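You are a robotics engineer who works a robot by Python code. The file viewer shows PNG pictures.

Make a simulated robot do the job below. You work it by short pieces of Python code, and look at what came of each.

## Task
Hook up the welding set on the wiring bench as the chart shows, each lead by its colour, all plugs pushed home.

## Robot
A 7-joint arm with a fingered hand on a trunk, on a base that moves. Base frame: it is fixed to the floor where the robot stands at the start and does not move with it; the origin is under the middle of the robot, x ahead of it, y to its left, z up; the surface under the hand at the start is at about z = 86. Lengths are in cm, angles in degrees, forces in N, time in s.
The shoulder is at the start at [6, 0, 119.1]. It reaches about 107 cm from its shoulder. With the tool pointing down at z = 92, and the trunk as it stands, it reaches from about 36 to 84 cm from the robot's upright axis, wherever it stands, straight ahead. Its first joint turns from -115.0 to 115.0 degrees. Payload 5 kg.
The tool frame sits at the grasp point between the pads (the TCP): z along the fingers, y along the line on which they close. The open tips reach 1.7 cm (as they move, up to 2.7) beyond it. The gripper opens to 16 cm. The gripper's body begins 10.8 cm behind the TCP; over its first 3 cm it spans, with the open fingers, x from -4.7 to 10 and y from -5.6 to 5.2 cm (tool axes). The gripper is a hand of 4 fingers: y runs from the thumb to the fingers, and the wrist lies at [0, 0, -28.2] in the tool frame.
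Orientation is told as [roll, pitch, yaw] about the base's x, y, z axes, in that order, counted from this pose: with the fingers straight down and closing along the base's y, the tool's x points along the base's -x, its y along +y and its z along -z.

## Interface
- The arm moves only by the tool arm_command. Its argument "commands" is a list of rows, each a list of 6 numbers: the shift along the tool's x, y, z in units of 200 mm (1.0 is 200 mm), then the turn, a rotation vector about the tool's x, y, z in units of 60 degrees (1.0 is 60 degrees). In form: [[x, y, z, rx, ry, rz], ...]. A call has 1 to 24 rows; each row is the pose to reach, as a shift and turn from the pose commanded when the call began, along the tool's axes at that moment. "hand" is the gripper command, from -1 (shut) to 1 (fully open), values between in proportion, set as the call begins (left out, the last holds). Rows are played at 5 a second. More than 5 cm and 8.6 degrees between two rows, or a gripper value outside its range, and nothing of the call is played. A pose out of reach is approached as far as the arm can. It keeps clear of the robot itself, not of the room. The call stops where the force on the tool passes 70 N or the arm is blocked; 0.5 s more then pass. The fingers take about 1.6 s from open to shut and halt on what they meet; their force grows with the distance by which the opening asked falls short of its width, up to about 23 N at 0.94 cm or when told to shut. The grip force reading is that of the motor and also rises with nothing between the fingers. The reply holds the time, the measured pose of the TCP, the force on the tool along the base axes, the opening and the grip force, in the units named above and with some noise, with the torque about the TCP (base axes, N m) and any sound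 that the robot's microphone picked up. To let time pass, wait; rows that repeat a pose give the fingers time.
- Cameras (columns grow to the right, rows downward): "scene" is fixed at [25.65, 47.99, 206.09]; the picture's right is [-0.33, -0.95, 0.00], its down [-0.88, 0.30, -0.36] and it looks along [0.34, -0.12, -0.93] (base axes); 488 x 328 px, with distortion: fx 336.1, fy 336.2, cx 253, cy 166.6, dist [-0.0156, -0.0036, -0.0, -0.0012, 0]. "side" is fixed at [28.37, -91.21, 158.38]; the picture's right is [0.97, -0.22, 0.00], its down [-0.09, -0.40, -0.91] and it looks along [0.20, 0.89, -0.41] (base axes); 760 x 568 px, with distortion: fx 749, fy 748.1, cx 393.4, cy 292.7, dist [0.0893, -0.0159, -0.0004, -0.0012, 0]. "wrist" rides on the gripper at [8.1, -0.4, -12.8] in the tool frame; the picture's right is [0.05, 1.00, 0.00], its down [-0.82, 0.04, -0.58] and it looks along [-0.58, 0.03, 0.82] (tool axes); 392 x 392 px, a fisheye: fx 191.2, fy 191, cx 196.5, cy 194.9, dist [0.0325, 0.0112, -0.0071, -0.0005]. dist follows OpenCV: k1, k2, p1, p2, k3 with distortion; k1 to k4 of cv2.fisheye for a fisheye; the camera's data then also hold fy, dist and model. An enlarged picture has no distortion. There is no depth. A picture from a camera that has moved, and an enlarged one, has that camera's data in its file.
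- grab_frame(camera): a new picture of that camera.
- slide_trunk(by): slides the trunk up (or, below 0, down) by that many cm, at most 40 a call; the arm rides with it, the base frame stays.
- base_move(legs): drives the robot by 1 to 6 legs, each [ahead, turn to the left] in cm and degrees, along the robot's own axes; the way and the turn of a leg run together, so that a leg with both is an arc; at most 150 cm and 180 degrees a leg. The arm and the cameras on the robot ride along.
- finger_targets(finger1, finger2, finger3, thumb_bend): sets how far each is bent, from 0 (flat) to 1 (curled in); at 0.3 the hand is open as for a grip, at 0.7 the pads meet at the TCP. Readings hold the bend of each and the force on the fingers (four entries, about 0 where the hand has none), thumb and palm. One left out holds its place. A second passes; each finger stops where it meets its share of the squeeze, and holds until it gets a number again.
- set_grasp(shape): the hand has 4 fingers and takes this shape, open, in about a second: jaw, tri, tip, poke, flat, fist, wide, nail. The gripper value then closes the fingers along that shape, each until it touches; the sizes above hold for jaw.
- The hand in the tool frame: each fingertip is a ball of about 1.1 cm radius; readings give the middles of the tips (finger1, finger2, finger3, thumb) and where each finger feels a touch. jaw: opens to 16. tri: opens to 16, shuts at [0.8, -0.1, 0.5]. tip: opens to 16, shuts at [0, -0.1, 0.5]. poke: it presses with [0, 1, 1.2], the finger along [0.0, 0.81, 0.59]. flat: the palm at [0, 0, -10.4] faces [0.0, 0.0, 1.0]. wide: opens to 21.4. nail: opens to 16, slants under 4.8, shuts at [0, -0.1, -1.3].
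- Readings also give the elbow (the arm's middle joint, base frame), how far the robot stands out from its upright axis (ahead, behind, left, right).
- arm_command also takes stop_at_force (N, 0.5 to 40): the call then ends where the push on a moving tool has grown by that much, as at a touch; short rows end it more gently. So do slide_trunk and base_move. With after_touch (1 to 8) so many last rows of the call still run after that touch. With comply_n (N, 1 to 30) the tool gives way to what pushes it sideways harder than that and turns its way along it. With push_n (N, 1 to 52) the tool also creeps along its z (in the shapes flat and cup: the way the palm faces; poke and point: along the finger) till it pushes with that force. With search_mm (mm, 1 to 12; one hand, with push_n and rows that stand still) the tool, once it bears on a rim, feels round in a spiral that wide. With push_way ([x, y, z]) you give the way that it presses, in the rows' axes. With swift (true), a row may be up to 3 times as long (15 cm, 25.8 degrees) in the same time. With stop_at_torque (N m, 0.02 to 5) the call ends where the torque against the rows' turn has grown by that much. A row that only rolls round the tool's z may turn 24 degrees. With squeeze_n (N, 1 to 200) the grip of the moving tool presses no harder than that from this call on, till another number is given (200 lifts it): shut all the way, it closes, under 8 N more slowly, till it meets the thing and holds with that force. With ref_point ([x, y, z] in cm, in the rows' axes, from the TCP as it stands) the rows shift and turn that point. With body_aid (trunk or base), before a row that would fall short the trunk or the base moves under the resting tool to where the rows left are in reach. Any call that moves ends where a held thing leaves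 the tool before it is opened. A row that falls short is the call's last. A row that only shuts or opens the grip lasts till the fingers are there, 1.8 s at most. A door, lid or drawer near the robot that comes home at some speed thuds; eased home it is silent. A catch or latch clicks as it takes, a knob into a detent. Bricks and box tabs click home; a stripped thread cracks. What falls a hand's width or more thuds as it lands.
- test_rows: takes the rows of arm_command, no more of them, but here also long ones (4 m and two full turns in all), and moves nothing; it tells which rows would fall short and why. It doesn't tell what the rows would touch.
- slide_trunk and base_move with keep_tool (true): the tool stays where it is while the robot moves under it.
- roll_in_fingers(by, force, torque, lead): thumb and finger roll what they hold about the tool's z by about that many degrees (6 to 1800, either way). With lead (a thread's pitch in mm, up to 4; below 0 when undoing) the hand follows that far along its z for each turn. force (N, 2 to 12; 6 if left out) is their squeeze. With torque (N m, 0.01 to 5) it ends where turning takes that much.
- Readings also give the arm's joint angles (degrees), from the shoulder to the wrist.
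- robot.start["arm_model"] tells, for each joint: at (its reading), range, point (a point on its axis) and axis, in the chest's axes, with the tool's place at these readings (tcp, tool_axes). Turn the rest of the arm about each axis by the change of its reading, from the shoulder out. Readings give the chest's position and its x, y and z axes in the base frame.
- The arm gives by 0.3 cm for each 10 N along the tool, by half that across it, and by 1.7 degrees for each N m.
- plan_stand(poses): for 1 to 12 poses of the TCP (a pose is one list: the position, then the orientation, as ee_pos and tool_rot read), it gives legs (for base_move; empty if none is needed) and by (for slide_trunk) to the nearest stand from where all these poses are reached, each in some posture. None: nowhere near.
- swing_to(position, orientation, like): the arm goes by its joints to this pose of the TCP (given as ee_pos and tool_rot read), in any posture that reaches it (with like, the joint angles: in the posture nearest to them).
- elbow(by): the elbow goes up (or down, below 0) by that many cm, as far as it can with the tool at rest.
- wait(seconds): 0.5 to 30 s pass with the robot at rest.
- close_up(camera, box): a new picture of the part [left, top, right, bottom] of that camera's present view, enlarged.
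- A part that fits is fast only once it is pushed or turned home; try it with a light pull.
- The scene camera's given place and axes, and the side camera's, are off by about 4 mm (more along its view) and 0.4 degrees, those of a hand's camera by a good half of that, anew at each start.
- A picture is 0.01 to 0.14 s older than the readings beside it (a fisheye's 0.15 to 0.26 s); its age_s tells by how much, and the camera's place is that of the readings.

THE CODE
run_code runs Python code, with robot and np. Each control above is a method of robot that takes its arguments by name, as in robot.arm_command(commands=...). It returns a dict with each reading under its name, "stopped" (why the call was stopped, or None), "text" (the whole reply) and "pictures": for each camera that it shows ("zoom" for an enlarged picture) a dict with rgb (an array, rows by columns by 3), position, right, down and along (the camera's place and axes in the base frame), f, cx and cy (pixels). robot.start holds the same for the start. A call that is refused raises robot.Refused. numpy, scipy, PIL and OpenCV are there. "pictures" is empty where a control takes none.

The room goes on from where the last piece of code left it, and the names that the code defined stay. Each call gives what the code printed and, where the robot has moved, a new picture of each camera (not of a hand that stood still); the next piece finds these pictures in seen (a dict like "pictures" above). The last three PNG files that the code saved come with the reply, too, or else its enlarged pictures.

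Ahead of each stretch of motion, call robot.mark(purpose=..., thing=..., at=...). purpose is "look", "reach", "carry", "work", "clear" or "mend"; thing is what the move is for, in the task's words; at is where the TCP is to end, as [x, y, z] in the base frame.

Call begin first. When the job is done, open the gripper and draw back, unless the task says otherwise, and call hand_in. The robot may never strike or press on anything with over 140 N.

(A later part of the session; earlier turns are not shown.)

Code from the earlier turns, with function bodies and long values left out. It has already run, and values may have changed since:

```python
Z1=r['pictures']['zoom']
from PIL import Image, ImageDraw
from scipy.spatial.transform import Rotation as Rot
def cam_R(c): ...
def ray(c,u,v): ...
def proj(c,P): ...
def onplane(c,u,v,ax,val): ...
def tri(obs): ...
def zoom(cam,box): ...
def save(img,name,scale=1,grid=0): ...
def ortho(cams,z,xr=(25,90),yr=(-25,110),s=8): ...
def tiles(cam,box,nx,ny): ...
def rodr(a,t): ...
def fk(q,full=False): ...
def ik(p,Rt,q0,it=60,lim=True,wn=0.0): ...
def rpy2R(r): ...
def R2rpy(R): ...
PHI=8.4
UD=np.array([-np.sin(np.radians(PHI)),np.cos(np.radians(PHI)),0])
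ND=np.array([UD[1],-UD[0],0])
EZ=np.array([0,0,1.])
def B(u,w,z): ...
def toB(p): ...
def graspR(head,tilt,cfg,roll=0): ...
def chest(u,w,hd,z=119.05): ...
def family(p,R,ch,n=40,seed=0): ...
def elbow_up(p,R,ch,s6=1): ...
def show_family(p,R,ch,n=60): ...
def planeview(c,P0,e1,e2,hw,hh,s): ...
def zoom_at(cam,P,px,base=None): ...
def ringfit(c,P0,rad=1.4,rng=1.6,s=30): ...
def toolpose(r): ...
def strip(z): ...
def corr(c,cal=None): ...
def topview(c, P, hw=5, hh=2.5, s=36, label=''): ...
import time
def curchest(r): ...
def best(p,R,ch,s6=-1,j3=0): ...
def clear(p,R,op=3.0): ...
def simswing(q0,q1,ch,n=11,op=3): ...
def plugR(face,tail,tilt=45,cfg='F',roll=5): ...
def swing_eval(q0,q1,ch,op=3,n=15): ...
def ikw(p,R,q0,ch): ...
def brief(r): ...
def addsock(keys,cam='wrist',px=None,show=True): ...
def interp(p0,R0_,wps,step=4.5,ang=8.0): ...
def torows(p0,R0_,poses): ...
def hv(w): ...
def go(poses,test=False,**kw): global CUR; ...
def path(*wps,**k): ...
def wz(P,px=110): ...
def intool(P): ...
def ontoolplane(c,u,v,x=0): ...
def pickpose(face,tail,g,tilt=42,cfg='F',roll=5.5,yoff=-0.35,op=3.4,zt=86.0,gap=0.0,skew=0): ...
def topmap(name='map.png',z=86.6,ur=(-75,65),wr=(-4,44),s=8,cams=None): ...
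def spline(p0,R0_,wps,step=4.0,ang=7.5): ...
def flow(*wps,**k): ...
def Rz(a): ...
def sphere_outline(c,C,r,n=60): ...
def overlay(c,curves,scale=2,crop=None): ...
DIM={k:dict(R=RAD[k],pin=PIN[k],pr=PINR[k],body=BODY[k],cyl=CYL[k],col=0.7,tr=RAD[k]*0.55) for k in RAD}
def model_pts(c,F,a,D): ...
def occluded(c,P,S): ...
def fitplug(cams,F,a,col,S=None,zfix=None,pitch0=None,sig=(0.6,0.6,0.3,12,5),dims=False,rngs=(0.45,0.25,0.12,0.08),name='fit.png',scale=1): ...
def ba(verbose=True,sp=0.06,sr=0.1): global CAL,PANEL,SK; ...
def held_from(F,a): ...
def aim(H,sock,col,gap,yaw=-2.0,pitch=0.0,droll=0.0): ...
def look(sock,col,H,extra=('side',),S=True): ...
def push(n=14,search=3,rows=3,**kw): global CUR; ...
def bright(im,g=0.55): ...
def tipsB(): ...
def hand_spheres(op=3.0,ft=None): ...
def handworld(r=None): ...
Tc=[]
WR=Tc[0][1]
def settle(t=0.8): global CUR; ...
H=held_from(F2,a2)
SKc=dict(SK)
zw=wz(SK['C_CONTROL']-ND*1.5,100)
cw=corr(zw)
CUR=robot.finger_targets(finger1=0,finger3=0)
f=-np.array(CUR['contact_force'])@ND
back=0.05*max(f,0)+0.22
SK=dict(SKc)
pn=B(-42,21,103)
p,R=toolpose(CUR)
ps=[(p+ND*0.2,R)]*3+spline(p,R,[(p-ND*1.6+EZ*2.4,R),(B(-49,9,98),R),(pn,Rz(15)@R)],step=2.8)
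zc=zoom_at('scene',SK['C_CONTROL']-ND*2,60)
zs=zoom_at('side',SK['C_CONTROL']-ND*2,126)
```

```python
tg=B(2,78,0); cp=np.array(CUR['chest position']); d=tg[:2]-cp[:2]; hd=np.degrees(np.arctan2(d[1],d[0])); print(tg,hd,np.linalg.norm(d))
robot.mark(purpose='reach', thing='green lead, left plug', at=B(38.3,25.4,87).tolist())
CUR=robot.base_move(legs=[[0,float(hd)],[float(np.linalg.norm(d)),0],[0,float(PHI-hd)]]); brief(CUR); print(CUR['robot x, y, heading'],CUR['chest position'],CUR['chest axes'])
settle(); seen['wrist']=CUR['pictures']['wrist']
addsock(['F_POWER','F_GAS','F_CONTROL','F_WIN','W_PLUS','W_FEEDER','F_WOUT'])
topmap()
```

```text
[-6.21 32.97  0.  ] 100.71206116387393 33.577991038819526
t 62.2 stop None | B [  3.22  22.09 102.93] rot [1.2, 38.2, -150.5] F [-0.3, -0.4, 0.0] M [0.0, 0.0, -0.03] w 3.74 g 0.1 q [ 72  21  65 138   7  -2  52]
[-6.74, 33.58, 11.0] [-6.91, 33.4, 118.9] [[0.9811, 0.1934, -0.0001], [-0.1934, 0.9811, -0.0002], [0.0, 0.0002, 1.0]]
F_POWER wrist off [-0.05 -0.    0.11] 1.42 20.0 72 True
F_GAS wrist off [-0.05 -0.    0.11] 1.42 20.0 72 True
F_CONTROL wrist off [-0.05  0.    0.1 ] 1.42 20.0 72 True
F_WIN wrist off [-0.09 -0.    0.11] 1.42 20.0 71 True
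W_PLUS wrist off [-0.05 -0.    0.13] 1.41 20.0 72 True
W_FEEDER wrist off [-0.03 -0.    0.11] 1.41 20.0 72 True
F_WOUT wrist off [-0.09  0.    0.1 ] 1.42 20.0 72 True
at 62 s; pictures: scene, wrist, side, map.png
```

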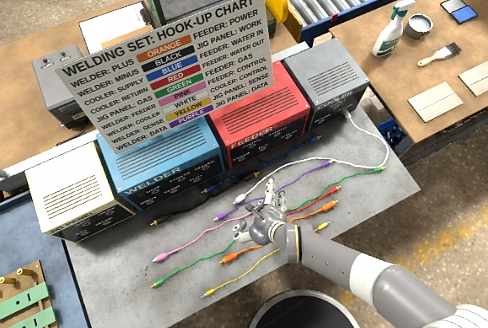

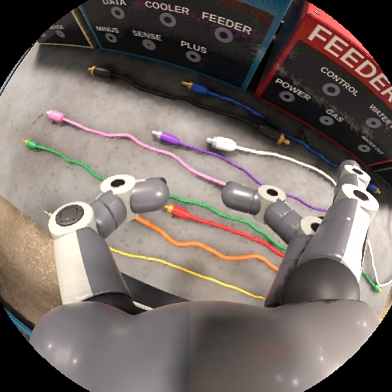

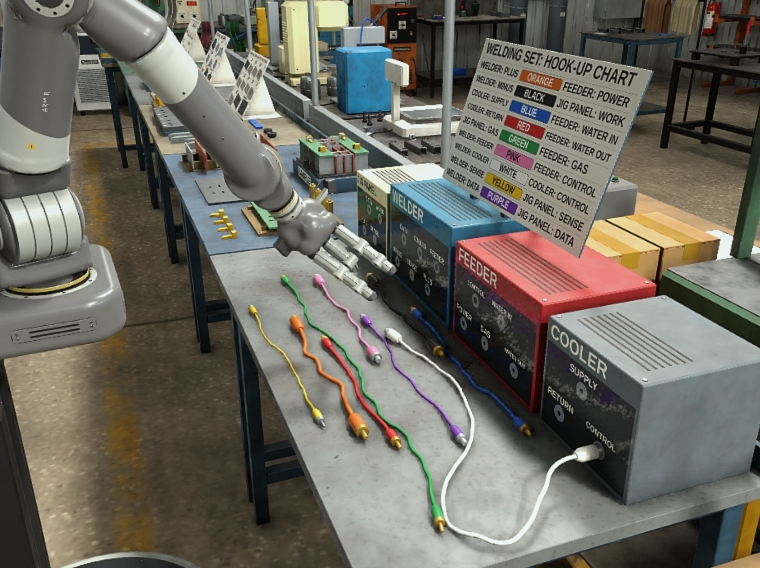

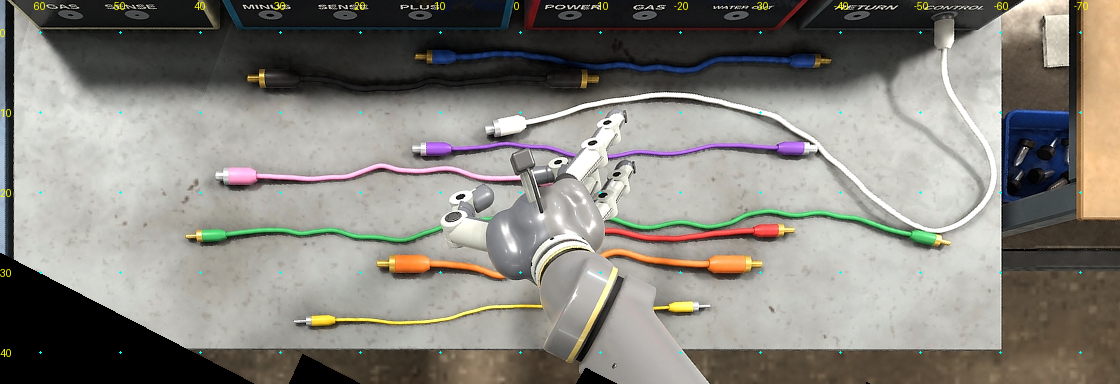

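```python
PW=-0.35
PC=np.array([0,-0.22,-1.33])
def locate(col,Fb,hd,cams=('scene',),**k):
    F0=B(*Fb,86+DIM[col]['R']); a0=Rz(hd)@ND; cs=[]
    for c in cams:
        if c=='wrist':
            cw=CUR['pictures']['wrist']; d=np.linalg.norm(F0-cw['position']); cs.append(corr(wz(F0-a0*1.2,max(66,8.5/d*191))))
        else: cs.append(corr(zoom_at(c,F0-a0*1.2,{'side':126,'scene':60}[c])))
    kw=dict(zfix=86.0,sig=(.6,.6,.3,8,1),rngs=(0.55,0.35,0.2,0.12,0.08)); kw.update(k)
    for c in cs: c['rgb']=bright(c['rgb'],0.7)
    F,a,d=fitplug(cs,F0,a0,col,handworld(),**kw); return F,a
def pickpose(F,a,g,cfg,tilt=38,roll=7.5,skew=9,yoff=0.0,h=1.40):
    hd=np.degrees(np.arctan2(a[1],a[0]))+(-skew if cfg=='F' else skew); R=graspR(hd,tilt,cfg,roll)
    c=np.array(F)-a*g; p=c-R@(PC+[0,yoff,0]); p[2]=86+h-(R@np.array([0,-2.6,-1.39]))[2]
    return p,R
def inspose(sock,cfg,gap,tilt=38,roll=7.5,skew=9,g=2.55):
    R=graspR(PHI+(-skew if cfg=='F' else skew),tilt,cfg,roll); return SK[sock]-ND*(gap+g)+EZ*0.6-R@PC,R
def testseq(poses,ang=45):
    ps=interp(*toolpose(CUR),poses,step=30,ang=ang); return robot.test_rows(commands=torows(*toolpose(CUR),ps))['text'].split('fingertips')[0],len(ps)
Fg,ag=locate('green',(40.3,25.4),93,('scene','side'))
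for cfg in 'FR':
    pp,Rp=pickpose(Fg,ag,2.5,cfg); pi_,Ri=inspose('J_GAS',cfg,0)
    print(cfg,clear(pp,Rp,2.8),clear(pi_,Ri,1.2),testseq([(pp+[0,0,8],Rp),(pp,Rp),(pp+[0,0,6],Rp),(pi_-ND*5,Ri),(pi_,Ri)]))
print(toB(onplane(corr({**Z1,'cam':'scene'}),186,294,2,86)))
```

```text
green face B [40.35 25.52 86.75] head 93.0 pitch 0.9 sd [0.01 0.01 0.01 0.29 0.5 ] n [61, 60] {}
F (np.float64(-0.03), np.float64(12.38), np.float64(23.4)) (np.float64(4.01), np.float64(0.76), np.float64(14.8)) ('would fall short: row 8 (row 8: the arm is stretched; short by 0.9 cm and 0.0 degrees; no clear posture reaches the last pose from here; it does with the base 10.0 cm ahead and 0.0 to the left; it does with the tool turned by [8.0, -10.0, 8.0] degrees about the base axes; with body_aid the robot looks for a place from which the rows are in reach)\n', 8)
R (np.float64(-0.03), np.float64(13.46), np.float64(24.4)) (np.float64(4.01), np.float64(0.8), np.float64(19.2)) ('would fall short: row 9 (row 9: joint 7 at its end (1 is at the shoulder); short by 1.0 cm and 0.0 degrees; another posture of the arm reaches the last pose; with body_aid the robot looks for a place from which the rows are in reach)\n', 9)
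[60.27 -0.78 86.  ]
at 62 s; pictures: scene, wrist, side, fit.png
```

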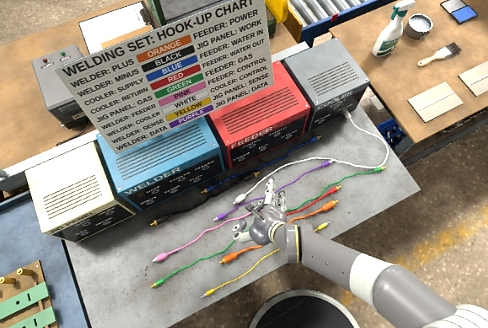

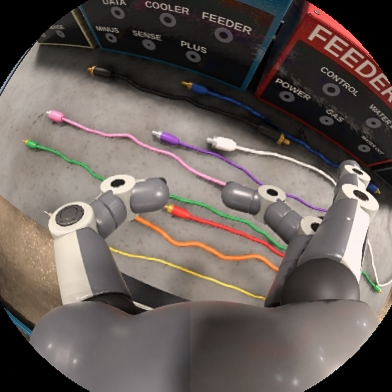

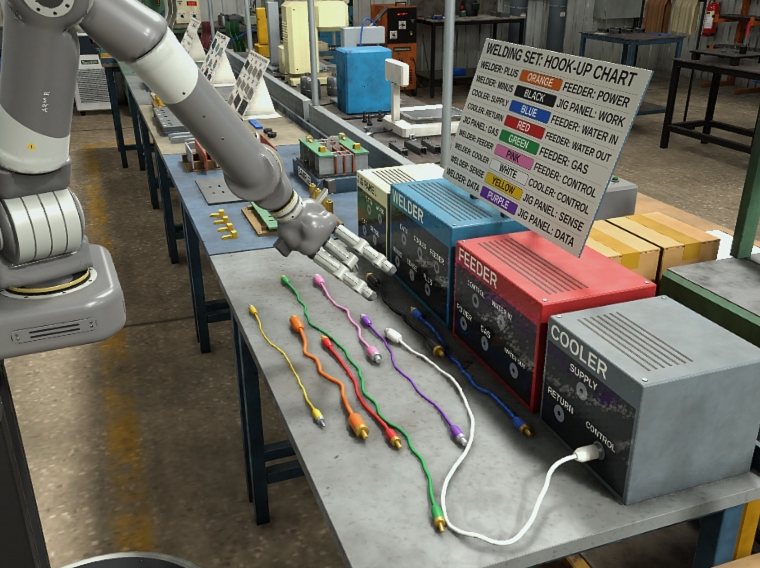

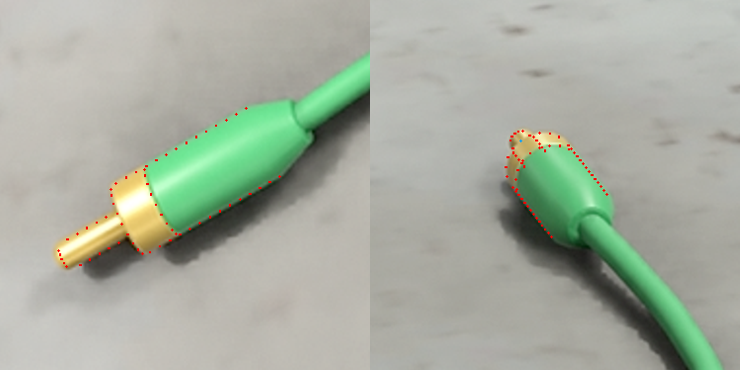

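```python
ch=curchest(CUR); print(toB(ch[0]))
def fam(p,R,n=50):
    F=family(p,R,ch,n)
    if len(F)==0: print('   none'); return
    F=F[np.abs(F[:,2])<95]
    for s in (1,-1):
        G=F[F[:,5]*s>0]; G=G[np.argsort(G[:,2])]
        if len(G): print('  ',' '.join(str(np.round(q[[2,3,4,5,6]]).astype(int).tolist()) for q in G[np.unique(np.linspace(0,len(G)-1,5).astype(int))]))
for cfg in 'RF':
    print(cfg,'pick'); fam(*pickpose(Fg,ag,2.5,cfg))
    for k in ('J_GAS','J_SENSE','J_WORK','W_MINUS','W_COOLER','W_PLUS','F_WOUT','C_SUPPLY'):
        print(cfg,k); fam(*inspose(k,cfg,-1.5))
```

```text
[  2.52  78.63 118.9 ]
R pick
   [-88, 97, 58, 164, 76] [-19, 97, 51, 69, 121] [23, 97, 21, 45, 149] [55, 97, -31, 42, -171] [78, 97, -78, 61, -151]
   [-18, 97, -92, -69, -21] [5, 97, -114, -54, -17] [40, 97, -162, -41, 10] [60, 97, 160, -45, 39] [74, 97, 139, -57, 58]
R J_GAS
   [-58, 53, 55, 38, -91] [-22, 53, -1, 27, -60] [-12, 53, -19, 27, -50] [15, 53, -62, 34, -31] [87, 53, -143, 72, -40]
   [-62, 53, -101, -40, 108] [-33, 53, -147, -29, 123] [9, 53, 143, -32, 163] [13, 53, 138, -34, 166] [22, 53, 128, -37, 171]
R J_SENSE
   [-61, 70, 75, 37, -115] [-26, 70, 25, 17, -83] [-12, 70, -13, 16, -53] [11, 70, -64, 23, -22] [86, 70, -145, 73, -38]
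   [-53, 70, -96, -31, 84] [-26, 70, -146, -17, 106] [-1, 70, 147, -18, 156] [9, 70, 131, -22, 168] [13, 70, 126, -24, 172]
R J_WORK
   [-59, 77, 69, 38, -120] [-29, 77, 31, 20, -93] [-5, 77, -24, 18, -51] [13, 77, -58, 24, -30] [86, 77, -139, 76, -40]
   [-55, 77, -96, -35, 79] [-25, 77, -148, -19, 103] [16, 77, 130, -26, 165] [19, 77, 127, -27, 167] [25, 77, 122, -30, 171]
R W_MINUS
   [-13, 90, 80, 6, -151] [-4, 90, 15, 1, -89] [-3, 90, -18, 1, -56] [-1, 90, -56, 2, -19] [84, 90, -145, 71, -39]
   [-30, 90, -82, -18, 33] [-5, 90, -146, -1, 74] [-1, 90, 126, -2, 161] [0, 90, 116, -3, 170] [38, 90, 87, -28, -171]
R W_COOLER
   [-10, 99, 71, 13, -158] [-2, 99, 60, 9, -149] [11, 99, 3, 4, -94] [20, 99, -54, 7, -43] [87, 99, -132, 68, -48]
   [-30, 99, -85, -25, 26] [4, 99, -135, -6, 51] [14, 99, 163, -5, 109] [29, 99, 111, -12, 158] [54, 99, 95, -31, 169]
R W_PLUS
   [-31, 99, 100, 30, 172] [0, 99, 108, 10, 158] [14, 99, 157, 3, 105] [18, 99, -154, 3, 54] [84, 99, -137, 64, -50]
   [-28, 99, -65, -29, 6] [7, 99, -58, -7, -31] [16, 99, 3, -3, -99] [20, 99, 41, -4, -138] [63, 99, 80, -39, 171]
R F_WOUT
   [-47, 78, 80, 70, 159] [-10, 78, 58, 44, 170] [24, 78, 20, 28, -164] [37, 78, -7, 26, -143] [86, 78, -99, 55, -107]
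   [-38, 78, -72, -62, 14] [-14, 78, -95, -46, 12] [18, 78, -135, -30, 25] [48, 78, 163, -28, 66] [67, 78, 131, -38, 90]
R C_SUPPLY
   [-76, 33, 86, 95, 171] [-61, 32, 73, 90, 172] [22, 32, -3, 68, -168] [38, 33, -20, 67, -163] [86, 33, -77, 75, -152]
   [-42, 32, -75, -83, 42] [-20, 33, -99, -76, 42] [4, 32, -126, -70, 45] [68, 32, 164, -70, 64] [78, 32, 153, -73, 68]
F pick
   [-33, 116, 93, 59, -76] [0, 116, 93, 35, -78] [24, 116, 94, 17, -80] [43, 116, 149, 1, -137] [49, 116, -102, 6, 108]
   [-80, 116, -2, -119, -170] [7, 116, -72, -29, 117] [39, 116, -73, -4, 91] [43, 116, -10, -1, 23] [47, 116, 74, -4, -61]
F J_GAS
   none
F J_SENSE
   [-80, 47, 40, 62, 109] [-51, 47, 5, 53, 125] [7, 47, -68, 60, 150] [38, 47, -104, 74, 151] [83, 47, -155, 96, 137]
   [-85, 47, -100, -64, -39] [-13, 47, 164, -55, -7] [9, 47, 142, -61, 3] [42, 47, 115, -76, 13] [69, 47, 94, -89, 16]
F J_WORK
   [-79, 59, 40, 60, 99] [-30, 59, -22, 49, 133] [8, 59, -68, 59, 149] [38, 59, -101, 74, 151] [80, 59, -149, 100, 137]
   [-72, 59, -118, -57, -46] [-43, 59, -160, -49, -30] [1, 59, 149, -56, -3] [36, 59, 122, -73, 11] [82, 59, 91, -102, 19]
F W_MINUS
   [-72, 79, 57, 43, 84] [-47, 79, 16, 27, 114] [-16, 79, -49, 31, 157] [31, 79, -102, 57, 167] [66, 79, -138, 85, 154]
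   [-68, 79, -108, -39, -72] [-44, 79, -158, -26, -47] [-7, 79, 137, -34, 0] [30, 79, 109, -56, 18] [60, 79, 94, -80, 22]
F W_COOLER
   [-74, 93, 69, 41, 57] [-59, 93, 52, 27, 71] [-33, 93, -11, 17, 124] [0, 93, -71, 29, 162] [59, 93, -122, 70, 157]
   [-61, 93, -111, -29, -97] [-41, 93, -160, -18, -66] [-12, 93, 136, -24, -13] [28, 93, 109, -45, 9] [56, 93, 98, -67, 15]
F W_PLUS
   [-50, 95, 68, 17, 55] [-41, 95, 49, 10, 72] [-34, 95, 9, 7, 110] [-23, 95, -50, 9, 162] [77, 95, -152, 88, 143]
   [-53, 95, -99, -19, -118] [-39, 95, -137, -8, -94] [-24, 95, 138, -9, -17] [23, 95, 95, -38, 17] [53, 95, 87, -63, 18]
F F_WOUT
   [-45, 89, 94, 34, -9] [3, 89, 35, 2, 37] [5, 89, -5, 1, 77] [8, 89, -58, 3, 127] [58, 89, -116, 39, 132]
   [-62, 89, -55, -50, -160] [1, 89, -120, -3, -164] [4, 89, -161, -2, -125] [9, 89, 117, -3, -46] [66, 89, 82, -47, -29]
F C_SUPPLY
   [-63, 64, 81, 60, -1] [-15, 64, 42, 34, 16] [17, 64, -6, 26, 47] [28, 64, -28, 28, 61] [72, 63, -95, 49, 81]
   [-66, 64, -63, -63, -148] [-13, 64, -125, -33, -145] [-5, 63, -136, -30, -140] [11, 63, -163, -27, -126] [86, 64, 100, -59, -70]
at 62 s; pictures: none, as the robot has not moved
```

```python
ch0=curchest(CUR)
def famp(p,R,n=40,s=1):
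    F=family(p,R,ch,n)
    if len(F)==0: print('   none'); return
    F=F[(np.abs(F[:,2])<100)&(F[:,5]*s>0)]; G=F[np.argsort(F[:,2])]
    if len(G): print('  ',' '.join(str(np.round(q[[2,3,4,5,6]]).astype(int).tolist()) for q in G[np.unique(np.linspace(0,len(G)-1,6).astype(int))]))
for dz in (0,-10):
    ch=(ch0[0]+[0,0,dz],ch0[1]); print('dz',dz)
    for nm,Fb,hd in (('greenL',(40.3,25.5),93),('yellowL',(26.7,36),92),('blackL',(32.4,10),90),('purpleL',(12.4,14.5),92),('redL',(5.8,25.3),90),('redR',(-32.7,24.8),-90),('yellowR',(15,34),-90)):
        print(nm); famp(*pickpose(B(*Fb,86.8),Rz(hd)@ND,2.5,'R'),n=70)
    for k in ('J_GAS','W_MINUS','W_COOLER','F_POWER','F_WOUT','C_RETURN','C_SUPPLY'):
        print(k); famp(*inspose(k,'R',-1.5))
ch=ch0
```

```text
dz 0
greenL
   [-88, 97, 58, 164, 76] [-20, 97, 51, 70, 120] [18, 97, 27, 48, 144] [35, 97, 5, 42, 162] [55, 97, -33, 43, -170] [78, 97, -78, 62, -151]
yellowL
   [-77, 123, 37, 164, 45] [-22, 123, 54, 66, 99] [14, 123, 39, 43, 120] [34, 123, 18, 33, 142] [57, 123, -37, 34, -170] [72, 123, -76, 53, -150]
blackL
   [-79, 67, 68, 134, 101] [-29, 67, 43, 90, 122] [-20, 67, 37, 85, 126] [9, 67, 15, 71, 142] [19, 67, 6, 68, 148] [44, 67, -23, 66, 164]
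purpleL
   [-83, 79, 38, 162, 55] [-34, 79, 34, 99, 99] [-21, 79, 27, 90, 106] [0, 79, 14, 80, 119] [13, 79, 4, 75, 127] [58, 79, -46, 75, 159]
redL
   [-78, 101, 25, 162, 34] [-35, 101, 34, 91, 87] [-22, 101, 29, 82, 96] [4, 101, 15, 68, 113] [12, 101, 9, 65, 119] [55, 101, -41, 64, 158]
redR
   [-47, 118, 124, 5, -138] [-41, 118, -140, 4, 124] [-26, 118, -109, 16, 79] [-10, 118, -111, 27, 68] [-3, 118, -112, 32, 64] [26, 118, -122, 52, 50]
yellowR
   [-59, 119, 18, 46, 1] [-32, 119, -29, 43, 43] [-23, 119, -41, 46, 51] [-7, 119, -58, 53, 61] [23, 119, -83, 71, 69] [52, 119, -112, 100, 65]
J_GAS
   [-58, 53, 55, 38, -91] [-42, 53, 34, 31, -80] [-18, 53, -7, 27, -56] [-7, 53, -28, 28, -45] [16, 53, -64, 35, -30] [87, 53, -143, 72, -40]
W_MINUS
   [-13, 90, 80, 6, -151] [-4, 90, 16, 1, -89] [-4, 90, -8, 1, -66] [-3, 90, -24, 1, -50] [0, 90, -68, 3, -8] [84, 90, -145, 71, -39]
W_COOLER
   [-9, 99, 70, 12, -157] [-5, 99, 66, 11, -154] [9, 99, 15, 5, -106] [11, 99, -2, 4, -90] [21, 99, -56, 7, -41] [87, 99, -132, 68, -48]
F_POWER
   [-45, 96, 92, 55, 162] [3, 96, 77, 21, 167] [23, 96, 51, 8, -170] [31, 96, 5, 5, -127] [32, 96, -4, 5, -118] [85, 96, -122, 56, -71]
F_WOUT
   [-32, 78, 72, 58, 162] [-10, 78, 58, 44, 170] [21, 78, 24, 29, -167] [32, 78, 4, 26, -151] [39, 78, -11, 26, -141] [86, 78, -99, 55, -107]
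C_RETURN
   [-42, 50, 66, 75, 166] [-25, 50, 53, 66, 170] [21, 50, 8, 51, -169] [31, 50, -5, 50, -162] [58, 50, -42, 52, -147] [87, 50, -83, 64, -139]
C_SUPPLY
   [-76, 33, 86, 95, 171] [-61, 33, 73, 90, 172] [19, 33, 1, 68, -169] [28, 33, -9, 67, -166] [43, 32, -26, 67, -161] [86, 33, -77, 75, -152]
dz -10
greenL
   [-89, 99, 43, 162, 75] [-24, 99, 43, 76, 126] [12, 99, 26, 59, 145] [33, 99, 10, 51, 160] [62, 99, -31, 50, -169] [89, 99, -80, 72, -148]
yellowL
   [-85, 126, 23, 163, 46] [-26, 125, 42, 71, 111] [13, 125, 31, 55, 127] [39, 125, 17, 46, 144] [70, 125, -33, 44, -170] [82, 125, -63, 57, -152]
blackL
   [-94, 69, 52, 163, 84] [-32, 69, 37, 98, 124] [-24, 69, 32, 92, 128] [2, 69, 16, 81, 141] [22, 69, 2, 75, 151] [55, 69, -33, 73, 172]
purpleL
   [-81, 81, 23, 164, 53] [-33, 81, 25, 104, 102] [-24, 81, 21, 98, 108] [0, 81, 9, 88, 121] [12, 81, 2, 84, 128] [60, 81, -41, 81, 158]
redL
   [-80, 103, 15, 158, 39] [-37, 103, 24, 97, 92] [-27, 103, 21, 91, 98] [-1, 103, 11, 80, 113] [11, 103, 6, 76, 120] [50, 103, -23, 70, 147]
redR
   [-71, 120, 72, 26, -95] [-48, 120, -19, 8, -8] [-36, 120, -63, 14, 29] [-27, 120, -75, 19, 36] [-3, 120, -91, 32, 40] [26, 120, -104, 47, 36]
yellowR
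   [-60, 121, -8, 52, 13] [-31, 121, -41, 57, 39] [-7, 121, -57, 64, 49] [23, 121, -74, 76, 55] [28, 121, -77, 78, 56] [58, 121, -101, 102, 57]
J_GAS
   [-87, 54, 72, 61, -101] [-47, 54, 32, 41, -84] [-14, 54, -14, 35, -59] [1, 54, -37, 37, -48] [20, 54, -61, 43, -39] [86, 54, -136, 77, -45]
W_MINUS
   [-53, 90, 75, 35, -141] [-25, 90, 47, 17, -120] [-7, 90, 5, 12, -83] [1, 90, -19, 12, -63] [18, 90, -57, 17, -35] [87, 90, -134, 74, -42]
W_COOLER
   [-55, 96, 69, 42, -154] [-13, 97, 35, 21, -127] [2, 97, 13, 18, -107] [15, 97, -9, 17, -89] [31, 97, -38, 20, -66] [91, 96, -120, 70, -52]
F_POWER
   [-63, 97, 83, 68, 171] [-55, 97, 80, 60, 172] [16, 97, 35, 19, -152] [26, 97, 15, 16, -135] [33, 97, -2, 16, -120] [89, 97, -112, 60, -74]
F_WOUT
   [-42, 79, 65, 67, 167] [-33, 79, 61, 62, 170] [14, 79, 26, 39, -166] [29, 79, 6, 35, -152] [41, 79, -12, 35, -139] [89, 79, -92, 61, -108]
C_RETURN
   [-52, 51, 65, 85, 168] [-39, 51, 56, 79, 171] [19, 51, 6, 58, -166] [26, 51, -2, 57, -162] [43, 51, -22, 57, -153] [87, 51, -80, 70, -138]
C_SUPPLY
   [9, 25, 4, 80, -169] [13, 25, 0, 80, -168] [24, 25, -10, 79, -166] [43, 25, -30, 79, -161] [67, 26, -55, 81, -157] [84, 25, -75, 84, -155]
at 62 s; pictures: none, as the robot has not moved
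```

```python
ch=curchest(CUR); q0=np.array(CUR['joint angles'])
pp,Rp=pickpose(Fg,ag,2.5,'R',skew=0)
def iknear(p,R,qi):
    q,e=ikw(p,R,qi,ch); return q,round(e,2)
for dz,du in ((6,-2),(10,-5)):
  for j3 in (-20,0,15):
    pa=pp+EZ*dz+UD*du; q,e=iknear(pa,Rp,[-25+j3*0.7,42,j3,100,-110,-55,-17]); print(dz,np.round(q),e,swing_eval(q0,q,ch,3.7))
q,e=iknear(pp+EZ*6-UD*2,Rp,[-39,42,-20,100,-100,-60,-17]); simswing(q0,q,ch,n=8,op=3.7)
```

```text
6 [-26.  42. -14. 106. -96. -62. -17.] 0.0 (array([ 5.91,  5.61, 14.  ]), np.float64(15.2), np.float64(51.4), np.float64(0.0))
6 [ -17.   41.   -2.  106. -105.  -55.  -15.] 0.02 (array([ 5.91,  6.27, 14.6 ]), np.float64(15.2), np.float64(51.3), np.float64(0.0))
6 [ -10.   41.    7.  106. -112.  -51.  -13.] 0.0 (array([ 5.91,  6.69, 15.  ]), np.float64(15.2), np.float64(51.1), np.float64(0.0))
10 [-25.  37. -16. 108. -99. -66. -14.] 0.0 (array([ 9.91,  6.54, 14.7 ]), np.float64(15.2), np.float64(49.1), np.float64(0.0))
10 [ -15.   36.   -4.  108. -107.  -60.  -12.] 0.0 (array([ 9.91,  7.27, 15.3 ]), np.float64(15.3), np.float64(49.1), np.float64(0.0))
10 [  -8.   36.    6.  108. -114.  -56.  -10.] 0.0 (array([ 9.91,  7.66, 15.7 ]), np.float64(15.3), np.float64(49.1), np.float64(0.0))
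0.0 [  3.04  22.11 102.95] [ 0.55  0.29 -0.79] (np.float64(15.15), np.float64(15.64), np.float64(26.6))
0.1 [  4.95  16.4  103.55] [ 0.63  0.32 -0.71] (np.float64(15.4), np.float64(8.44), np.float64(18.9))
0.3 [  9.2   11.86 103.82] [ 0.66  0.41 -0.63] (np.float64(13.82), np.float64(5.32), np.float64(14.9))
0.4 [ 15.56   9.43 103.4 ] [ 0.63  0.54 -0.56] (np.float64(12.38), np.float64(6.46), np.float64(14.0))
0.6 [ 23.11   9.86 101.97] [ 0.51  0.68 -0.53] (np.float64(11.06), np.float64(8.46), np.float64(18.1))
0.7 [30.3  13.39 99.39] [ 0.29  0.78 -0.56] (np.float64(9.62), np.float64(10.99), np.float64(22.0))
0.9 [35.27 19.28 95.96] [ 0.02  0.76 -0.65] (np.float64(7.87), np.float64(12.76), np.float64(23.8))
1.0 [36.65 25.8  92.65] [-0.22  0.58 -0.78] (np.float64(5.91), np.float64(16.44), np.float64(27.4))
at 62 s; pictures: none, as the robot has not moved
```

```python
pa=pp+EZ*6-UD*1.5; q,e=iknear(pa,Rp,[-39,42,-20,100,-100,-60,-17])
robot.mark(purpose='reach', thing='green lead, left plug', at=pp.tolist())
CUR=robot.swing_to(position=pa.tolist(),orientation=R2rpy(Rp).tolist(),like=q.tolist()); brief(CUR); print(settle())
Fg2,ag2=locate('green',toB(Fg)[:2],93,('wrist',),scale=1.3)
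```

```text
t 68.3 stop None | B [37.24 25.75 92.63] rot [9.5, -37.6, 95.6] F [0.4, -0.2, -0.5] M [0.01, 0.03, -0.02] w 3.74 g 0.0 q [-29  43 -17 105 -94 -64 -17]
[-0.13  0.03 -0.2 ]
green face B [39.87 25.37 86.76] head 92.3 pitch 1.1 sd [0.01 0.04 0.02 0.28 0.5 ] n [59] {}
at 68 s; pictures: scene, wrist, side, fit.png
```

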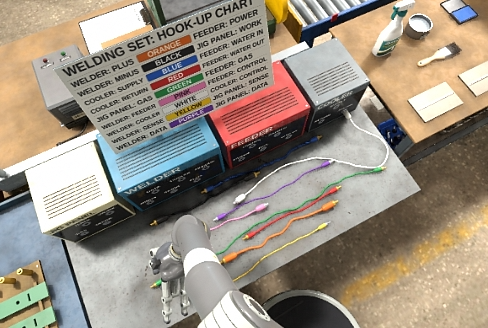

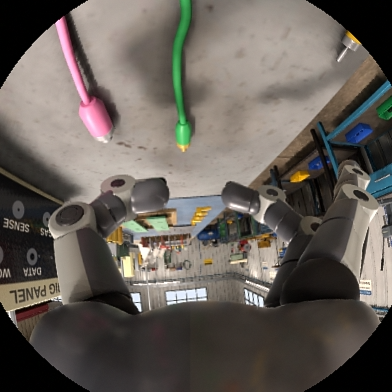

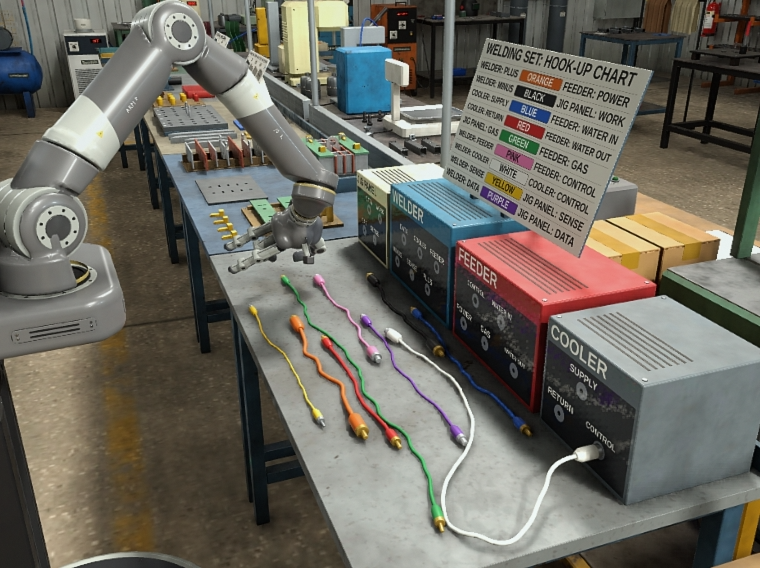

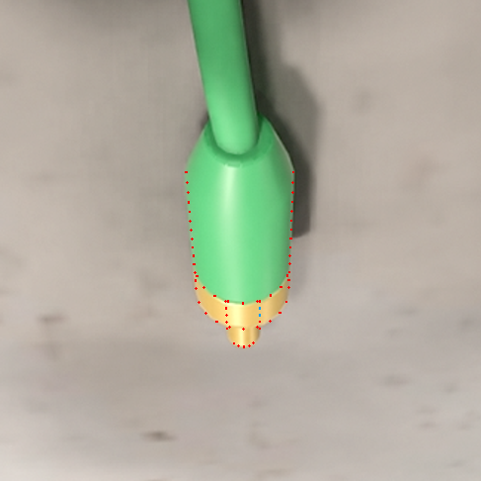

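```python
def campose(c):
    R=Rot.from_matrix(cam_R(c).T@WR.T).as_matrix(); return np.array(c['position'])-R@Tc[0][0],R
CUR['ee_pos']=pa.tolist(); CUR['tool_rot']=R2rpy(Rp).tolist()
go(path((pp+EZ*2.5-UD*0.3,Rp,1.2),(pp+EZ*0.7,Rp,0.7)),hand=hv(2.8))
print('target',toB(pp+EZ*0.7),R2rpy(Rp))
c=CUR['pictures']['wrist']; p_,R_=campose(c); print('with call',toB(p_),R2rpy(R_))
for i in range(3):
    time.sleep(0.4); c=robot.grab_frame(camera='wrist')['pictures']['wrist']; p_,R_=campose(c); print(toB(p_),R2rpy(R_))
CUR['pictures']={'wrist':c}
print(CUR['fingertips']); print(tipsB())
zs=zoom_at('side',pp,126); save(zs['rgb'],'b.png')
zw=wz(pp+EZ*0.3,130); save(zw['rgb'][::-1,::-1],'a.png',1.3)
```

```text
t 70.2 stop None | B [38.57 25.65 87.29] rot [9.5, -37.7, 95.4] F [0.8, 0.2, -0.9] M [-0.03, 0.01, -0.05] w 2.85 g 0.2 q [-29  49 -14 103 -90 -60 -22]
    ["joints allow a turn about the tool's z of: [190.0, -150.0]"]
target [38.66 25.79 87.35] [  9.48 -37.62  95.56]
Traceback (most recent call last):
  File "code59", line 7, in <module>
    c=CUR['pictures']['wrist']; p_,R_=campose(c); print('with call',toB(p_),R2rpy(R_))
      ~~~~~~~~~~~~~~~^^^^^^^^^
KeyError: 'wrist'
at 70 s; pictures: scene, wrist, side
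```

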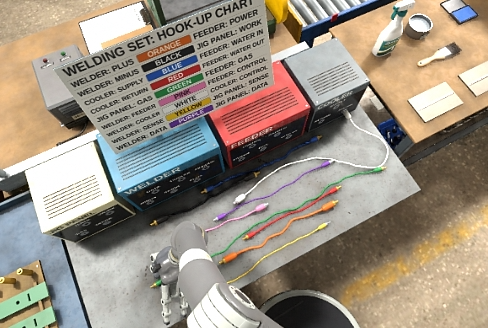

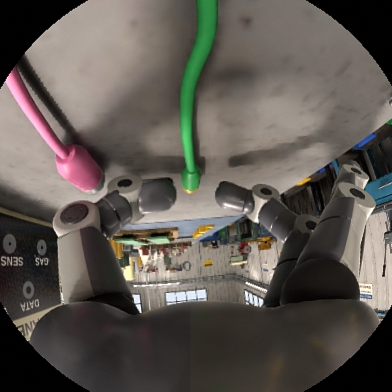

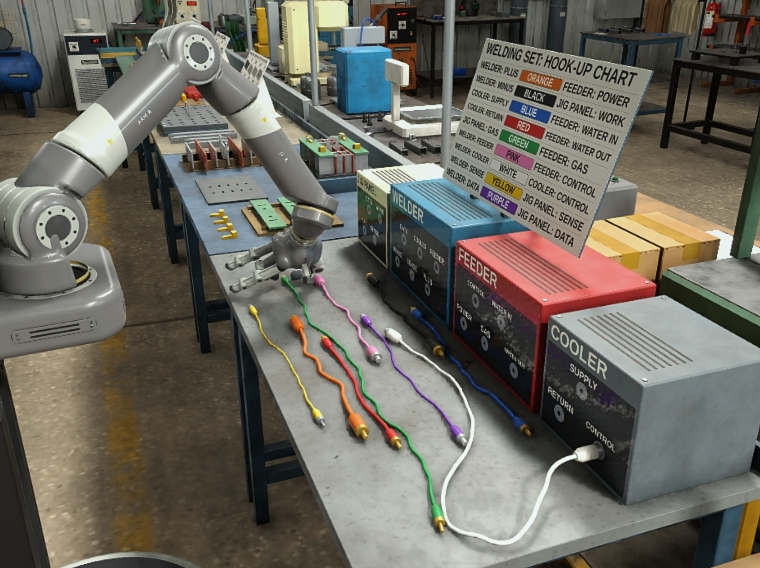

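```python
c=seen['wrist']; p_,R_=campose(c); print('seen',toB(p_),R2rpy(R_))
for i in range(2):
    time.sleep(0.4); c=robot.grab_frame(camera='wrist')['pictures']['wrist']; p_,R_=campose(c); print(toB(p_),R2rpy(R_))
CUR['pictures']={'wrist':c}
print(CUR['fingertips']); print(tipsB())
p,R=toolpose(CUR); ft=np.array(CUR['fingertips'])@R.T+p
zs=zoom_at('side',pp,126); cs=corr(zs)
overlay(cs,[(sphere_outline(cs,ft[i],r),(255,0,0)) for i,r in ((0,1.1),(1,1.1),(2,1.1),(3,1.25))],1.3,[0,100,760,450]).save('b.png')
zw=wz(pp+EZ*0.3,130); cw=corr(zw)
overlay(cw,[(sphere_outline(cw,ft[i],r),(255,0,0)) for i,r in ((1,1.1),(3,1.25))]+[(proj(cw,model_pts(cw,Fg,ag,DIM['green'])[0]),(0,0,255))],1.6).rotate(180).save('a.png')
```

```text
seen [38.74 25.65 87.34] [  9.57 -37.54  95.59]
[38.74 25.65 87.34] [  9.57 -37.54  95.59]
[38.74 25.65 87.34] [  9.57 -37.54  95.59]
[[2.94, 12.49, -1.55], [-0.01, 2.47, -1.16], [-3.0, 12.52, -1.53], [0.11, -2.73, -1.43]]
[[34.69 37.94 88.33]
 [37.75 27.95 88.52]
 [39.39 37.72 91.95]
 [37.75 22.77 87.98]]
at 70 s; pictures: b.png, a.png
```

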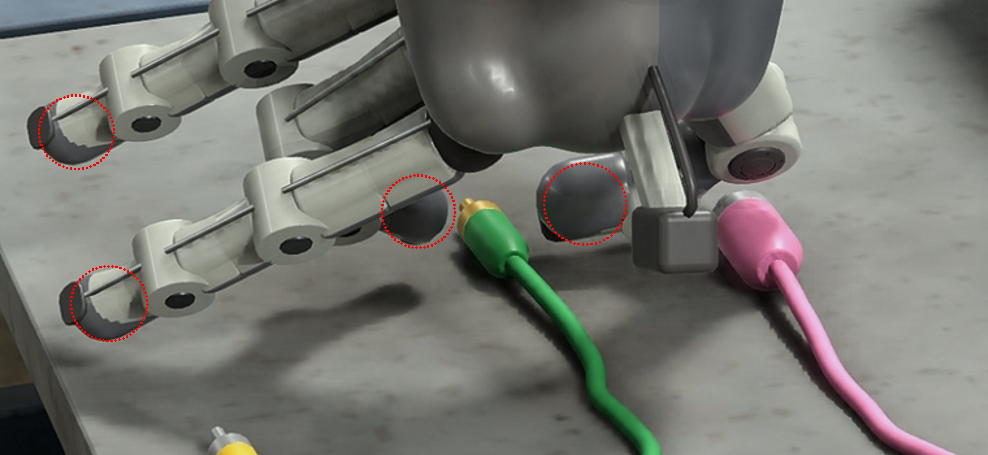

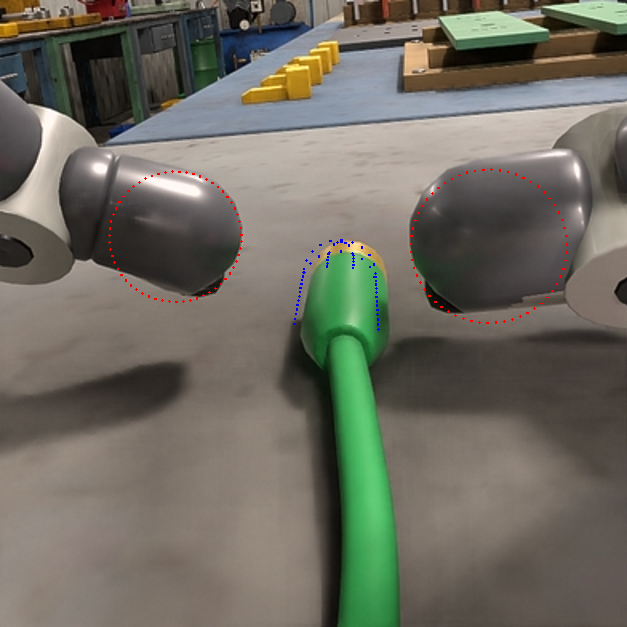

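```python
def touch_shut(dmax=1.3,shift=np.zeros(3),f=2.5,press=0.08,rows=4,**kw):
    p,R=toolpose(CUR)
    go(path((p+shift-EZ*dmax,R,0.3)),stop_at_force=f); print(tipsB()[:,2],CUR['finger forces'])
    p,R=toolpose(CUR); go([(p-EZ*press,R)]*rows,hand=-1,**kw); print(CUR['fingertips'],CUR['finger forces'],CUR['bend']); print(tipsB()[:,2])
touch_shut()
def inhand(box=110,flip=True,name='a.png',sc=1.5):
    settle(0.3); p,R=toolpose(CUR); zw=wz(p+R@PC,box); im=bright(zw['rgb'],0.75); save(im[::-1,::-1] if flip else im,name,sc); return zw
zw=inhand()
zs=zoom_at('side',pp,126); save(zs['rgb'][150:450,150:650],'b.png',1.5)
```

```text
t 71.6 stop stopped in row 5: the force on the tool changed by as much as was asked; the commanded pose now lies on the row's line, as far along as the tool got | B [38.75 25.81 86.7 ] rot [9.4, -37.6, 95.5] F [-0.8, -0.8, 1.7] M [0.0, -0.02, -0.02] w 2.86 g 0.2 q [-29  50 -14 103 -90 -60 -23]
    ['touch: [-, -, -, [0.82, -2.83, -0.21]]', "joints allow a turn about the tool's z of: [190.0, -150.0]", "stopped in row 5: the force on the tool changed by as much as was asked; the commanded pose now lies on the row's line, as far along as the tool got"]
[87.73 87.93 91.35 87.5 ] [0.0, 0.0, 0.0, 0.0, 1.2, 0.0]
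t 74.1 stop None | B [38.65 25.76 86.68] rot [10.5, -37.4, 94.7] F [-2.3, -1.2, 3.8] M [-0.19, 0.42, 0.03] w 0.46 g 23.0 q [-29  50 -14 102 -90 -61 -21]
    ['mean force: [-1.25, -0.65, 2.76]', 'touch: [[3.54, 11.15, 0.09], [0.03, 0.5, -0.3], -, [-0.08, -1.03, -0.35]]', "joints allow a turn about the tool's z of: [190.0, -150.0]"]
[[3.01, 11.21, -0.49], [-0.02, 1.2, -1.15], [-2.99, 9.71, 0.27], [0.04, -1.8, -1.43]] [4.1, 18.4, 0.1, 0.1, 18.9, 0.1] [0.12, 0.74, 0.25, 0.58]
[86.86 87.76 89.69 87.51]
at 74 s; pictures: scene, wrist, side, a.png, b.png
```

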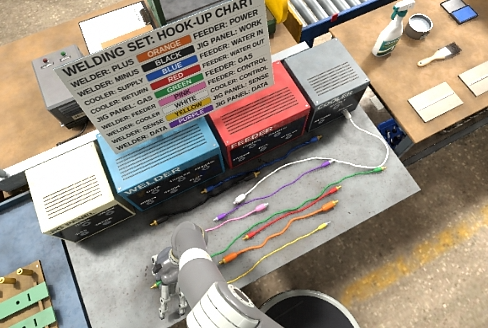

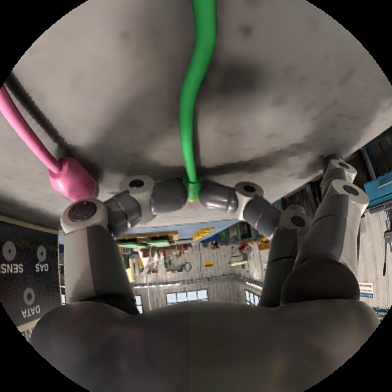

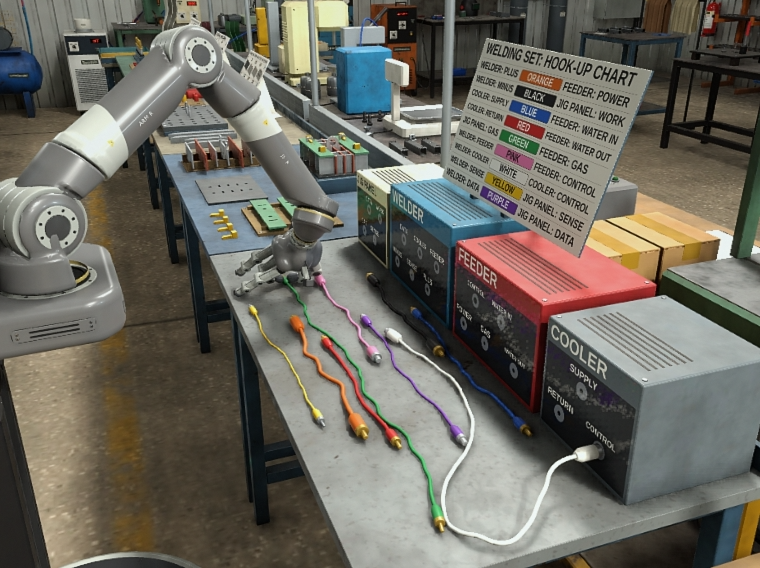

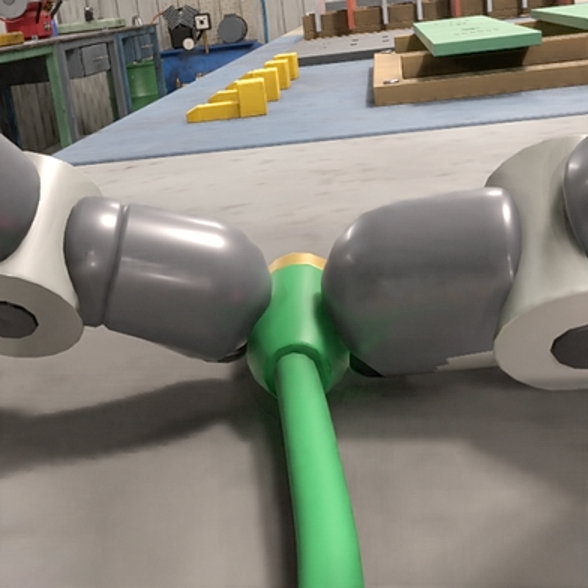

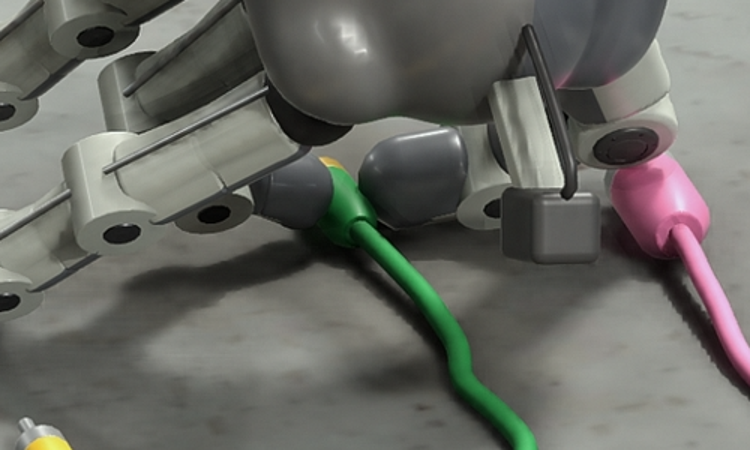

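```python
p,R=toolpose(CUR)
def held_guess(F,a):
    p,R=toolpose(CUR); ft=np.array(CUR['fingertips']); f=R.T@(F-p); at=R.T@a; mid=(ft[1,1]+ft[3,1])/2+0.06
    g=(f-np.array([0,mid,-1.3]))@at; f[1]=mid+g*at[1]; return f,at
H=held_guess(Fg,ag); print(H)
pt,Rt=aim(H,'J_GAS','green',2.0,yaw=0)
robot.mark(purpose='carry', thing='green lead, left plug to JIG PANEL GAS', at=pt.tolist())
ps=flow((p+EZ*2.5+UD*0.7,R),(B(50,26,93),Rz(-15)@R),(B(58,21,93.5),Rz(-50)@R),(pt-ND*4+EZ*0.5,Rt),(pt,Rt),step=3.2,ang=7)
ps=[(p+EZ*0.7,R)]+ps; print(len(ps),min(clear(*x,op=0.8)[1] for x in ps))
t=go(ps,test=True); print(t)
if t.startswith('every'):
    go(ps); print(CUR['fingertips'],CUR['finger forces'],CUR['bend'])
    def look(sock,col,H,extra=('side',),rng=0.45,sig=(.3,.3,.3,5,5)):
        settle(0.6); p,R=toolpose(CUR); F=p+R@H[0]; a=R@H[1]
        zw=wz(F-a*0.8,80); cams=[corr(zw)]+[corr(zoom_at(c,F-a*0.5,{'side':126,'scene':60}[c])) for c in extra]
        raw=dict(cams[0])
        for c in cams: c['rgb']=bright(c['rgb'],0.65)
        F,a,d=fitplug(cams,F,a,col,handworld(),sig=sig,rngs=(rng,0.25,0.12,0.08),scale=1.2)
        uv,P,rad,q,n=ringfit(raw,SK[sock],rng=0.4); tip=F+a*DIM[col]['pin']
        print('ring',toB(P),round(rad,2),round(q,1),n,'nominal',toB(SK[sock]),'tip',toB(tip))
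        return F,a,P,cams
    F,a,P,cams=look('J_GAS','green',H)
```

```text
(array([-1.54, -0.24,  0.79]), array([-0.8,  0. ,  0.6]))
18 4.37
every row is in reach
fingertips at the last pose, as now bent (base frame): [[54.6, 106.8, 91.6], [58.0, 96.9, 92.2], [60.1, 105.6, 94.4], [58.3, 93.9, 92.0]]
t 78.2 stop None | B [54.94  4.46 91.19] rot [11.5, -36.7, 1.2] F [-0.5, 0.6, -0.3] M [0.01, 0.0, -0.01] w 0.4 g 11.3 q [ -68   77  -59   64 -112  -36  121]
    ['touch: [-, [-0.03, 0.44, -0.17], -, [0.06, -0.96, -0.23]]', "joints allow a turn about the tool's z of: [50.0, -310.0]"]
[[2.98, 9.61, 0.49], [-0.02, 1.2, -1.15], [-2.99, 9.43, 0.55], [0.04, -1.8, -1.43]] [0.0, 18.1, 0.1, 0.0, 18.2, 0.1] [0.27, 0.74, 0.28, 0.58]
green face B [54.35  2.92 91.39] head -3.1 pitch 8.5 sd [0.02 0.02 0.01 0.62 0.83] n [20, 26] {}
ring [54.41 -0.49 91.1 ] 1.3 7.7 31 nominal [54.61 -0.49 91.  ] tip [54.28  1.59 91.59]
at 78 s; pictures: scene, wrist, side, fit.png
```

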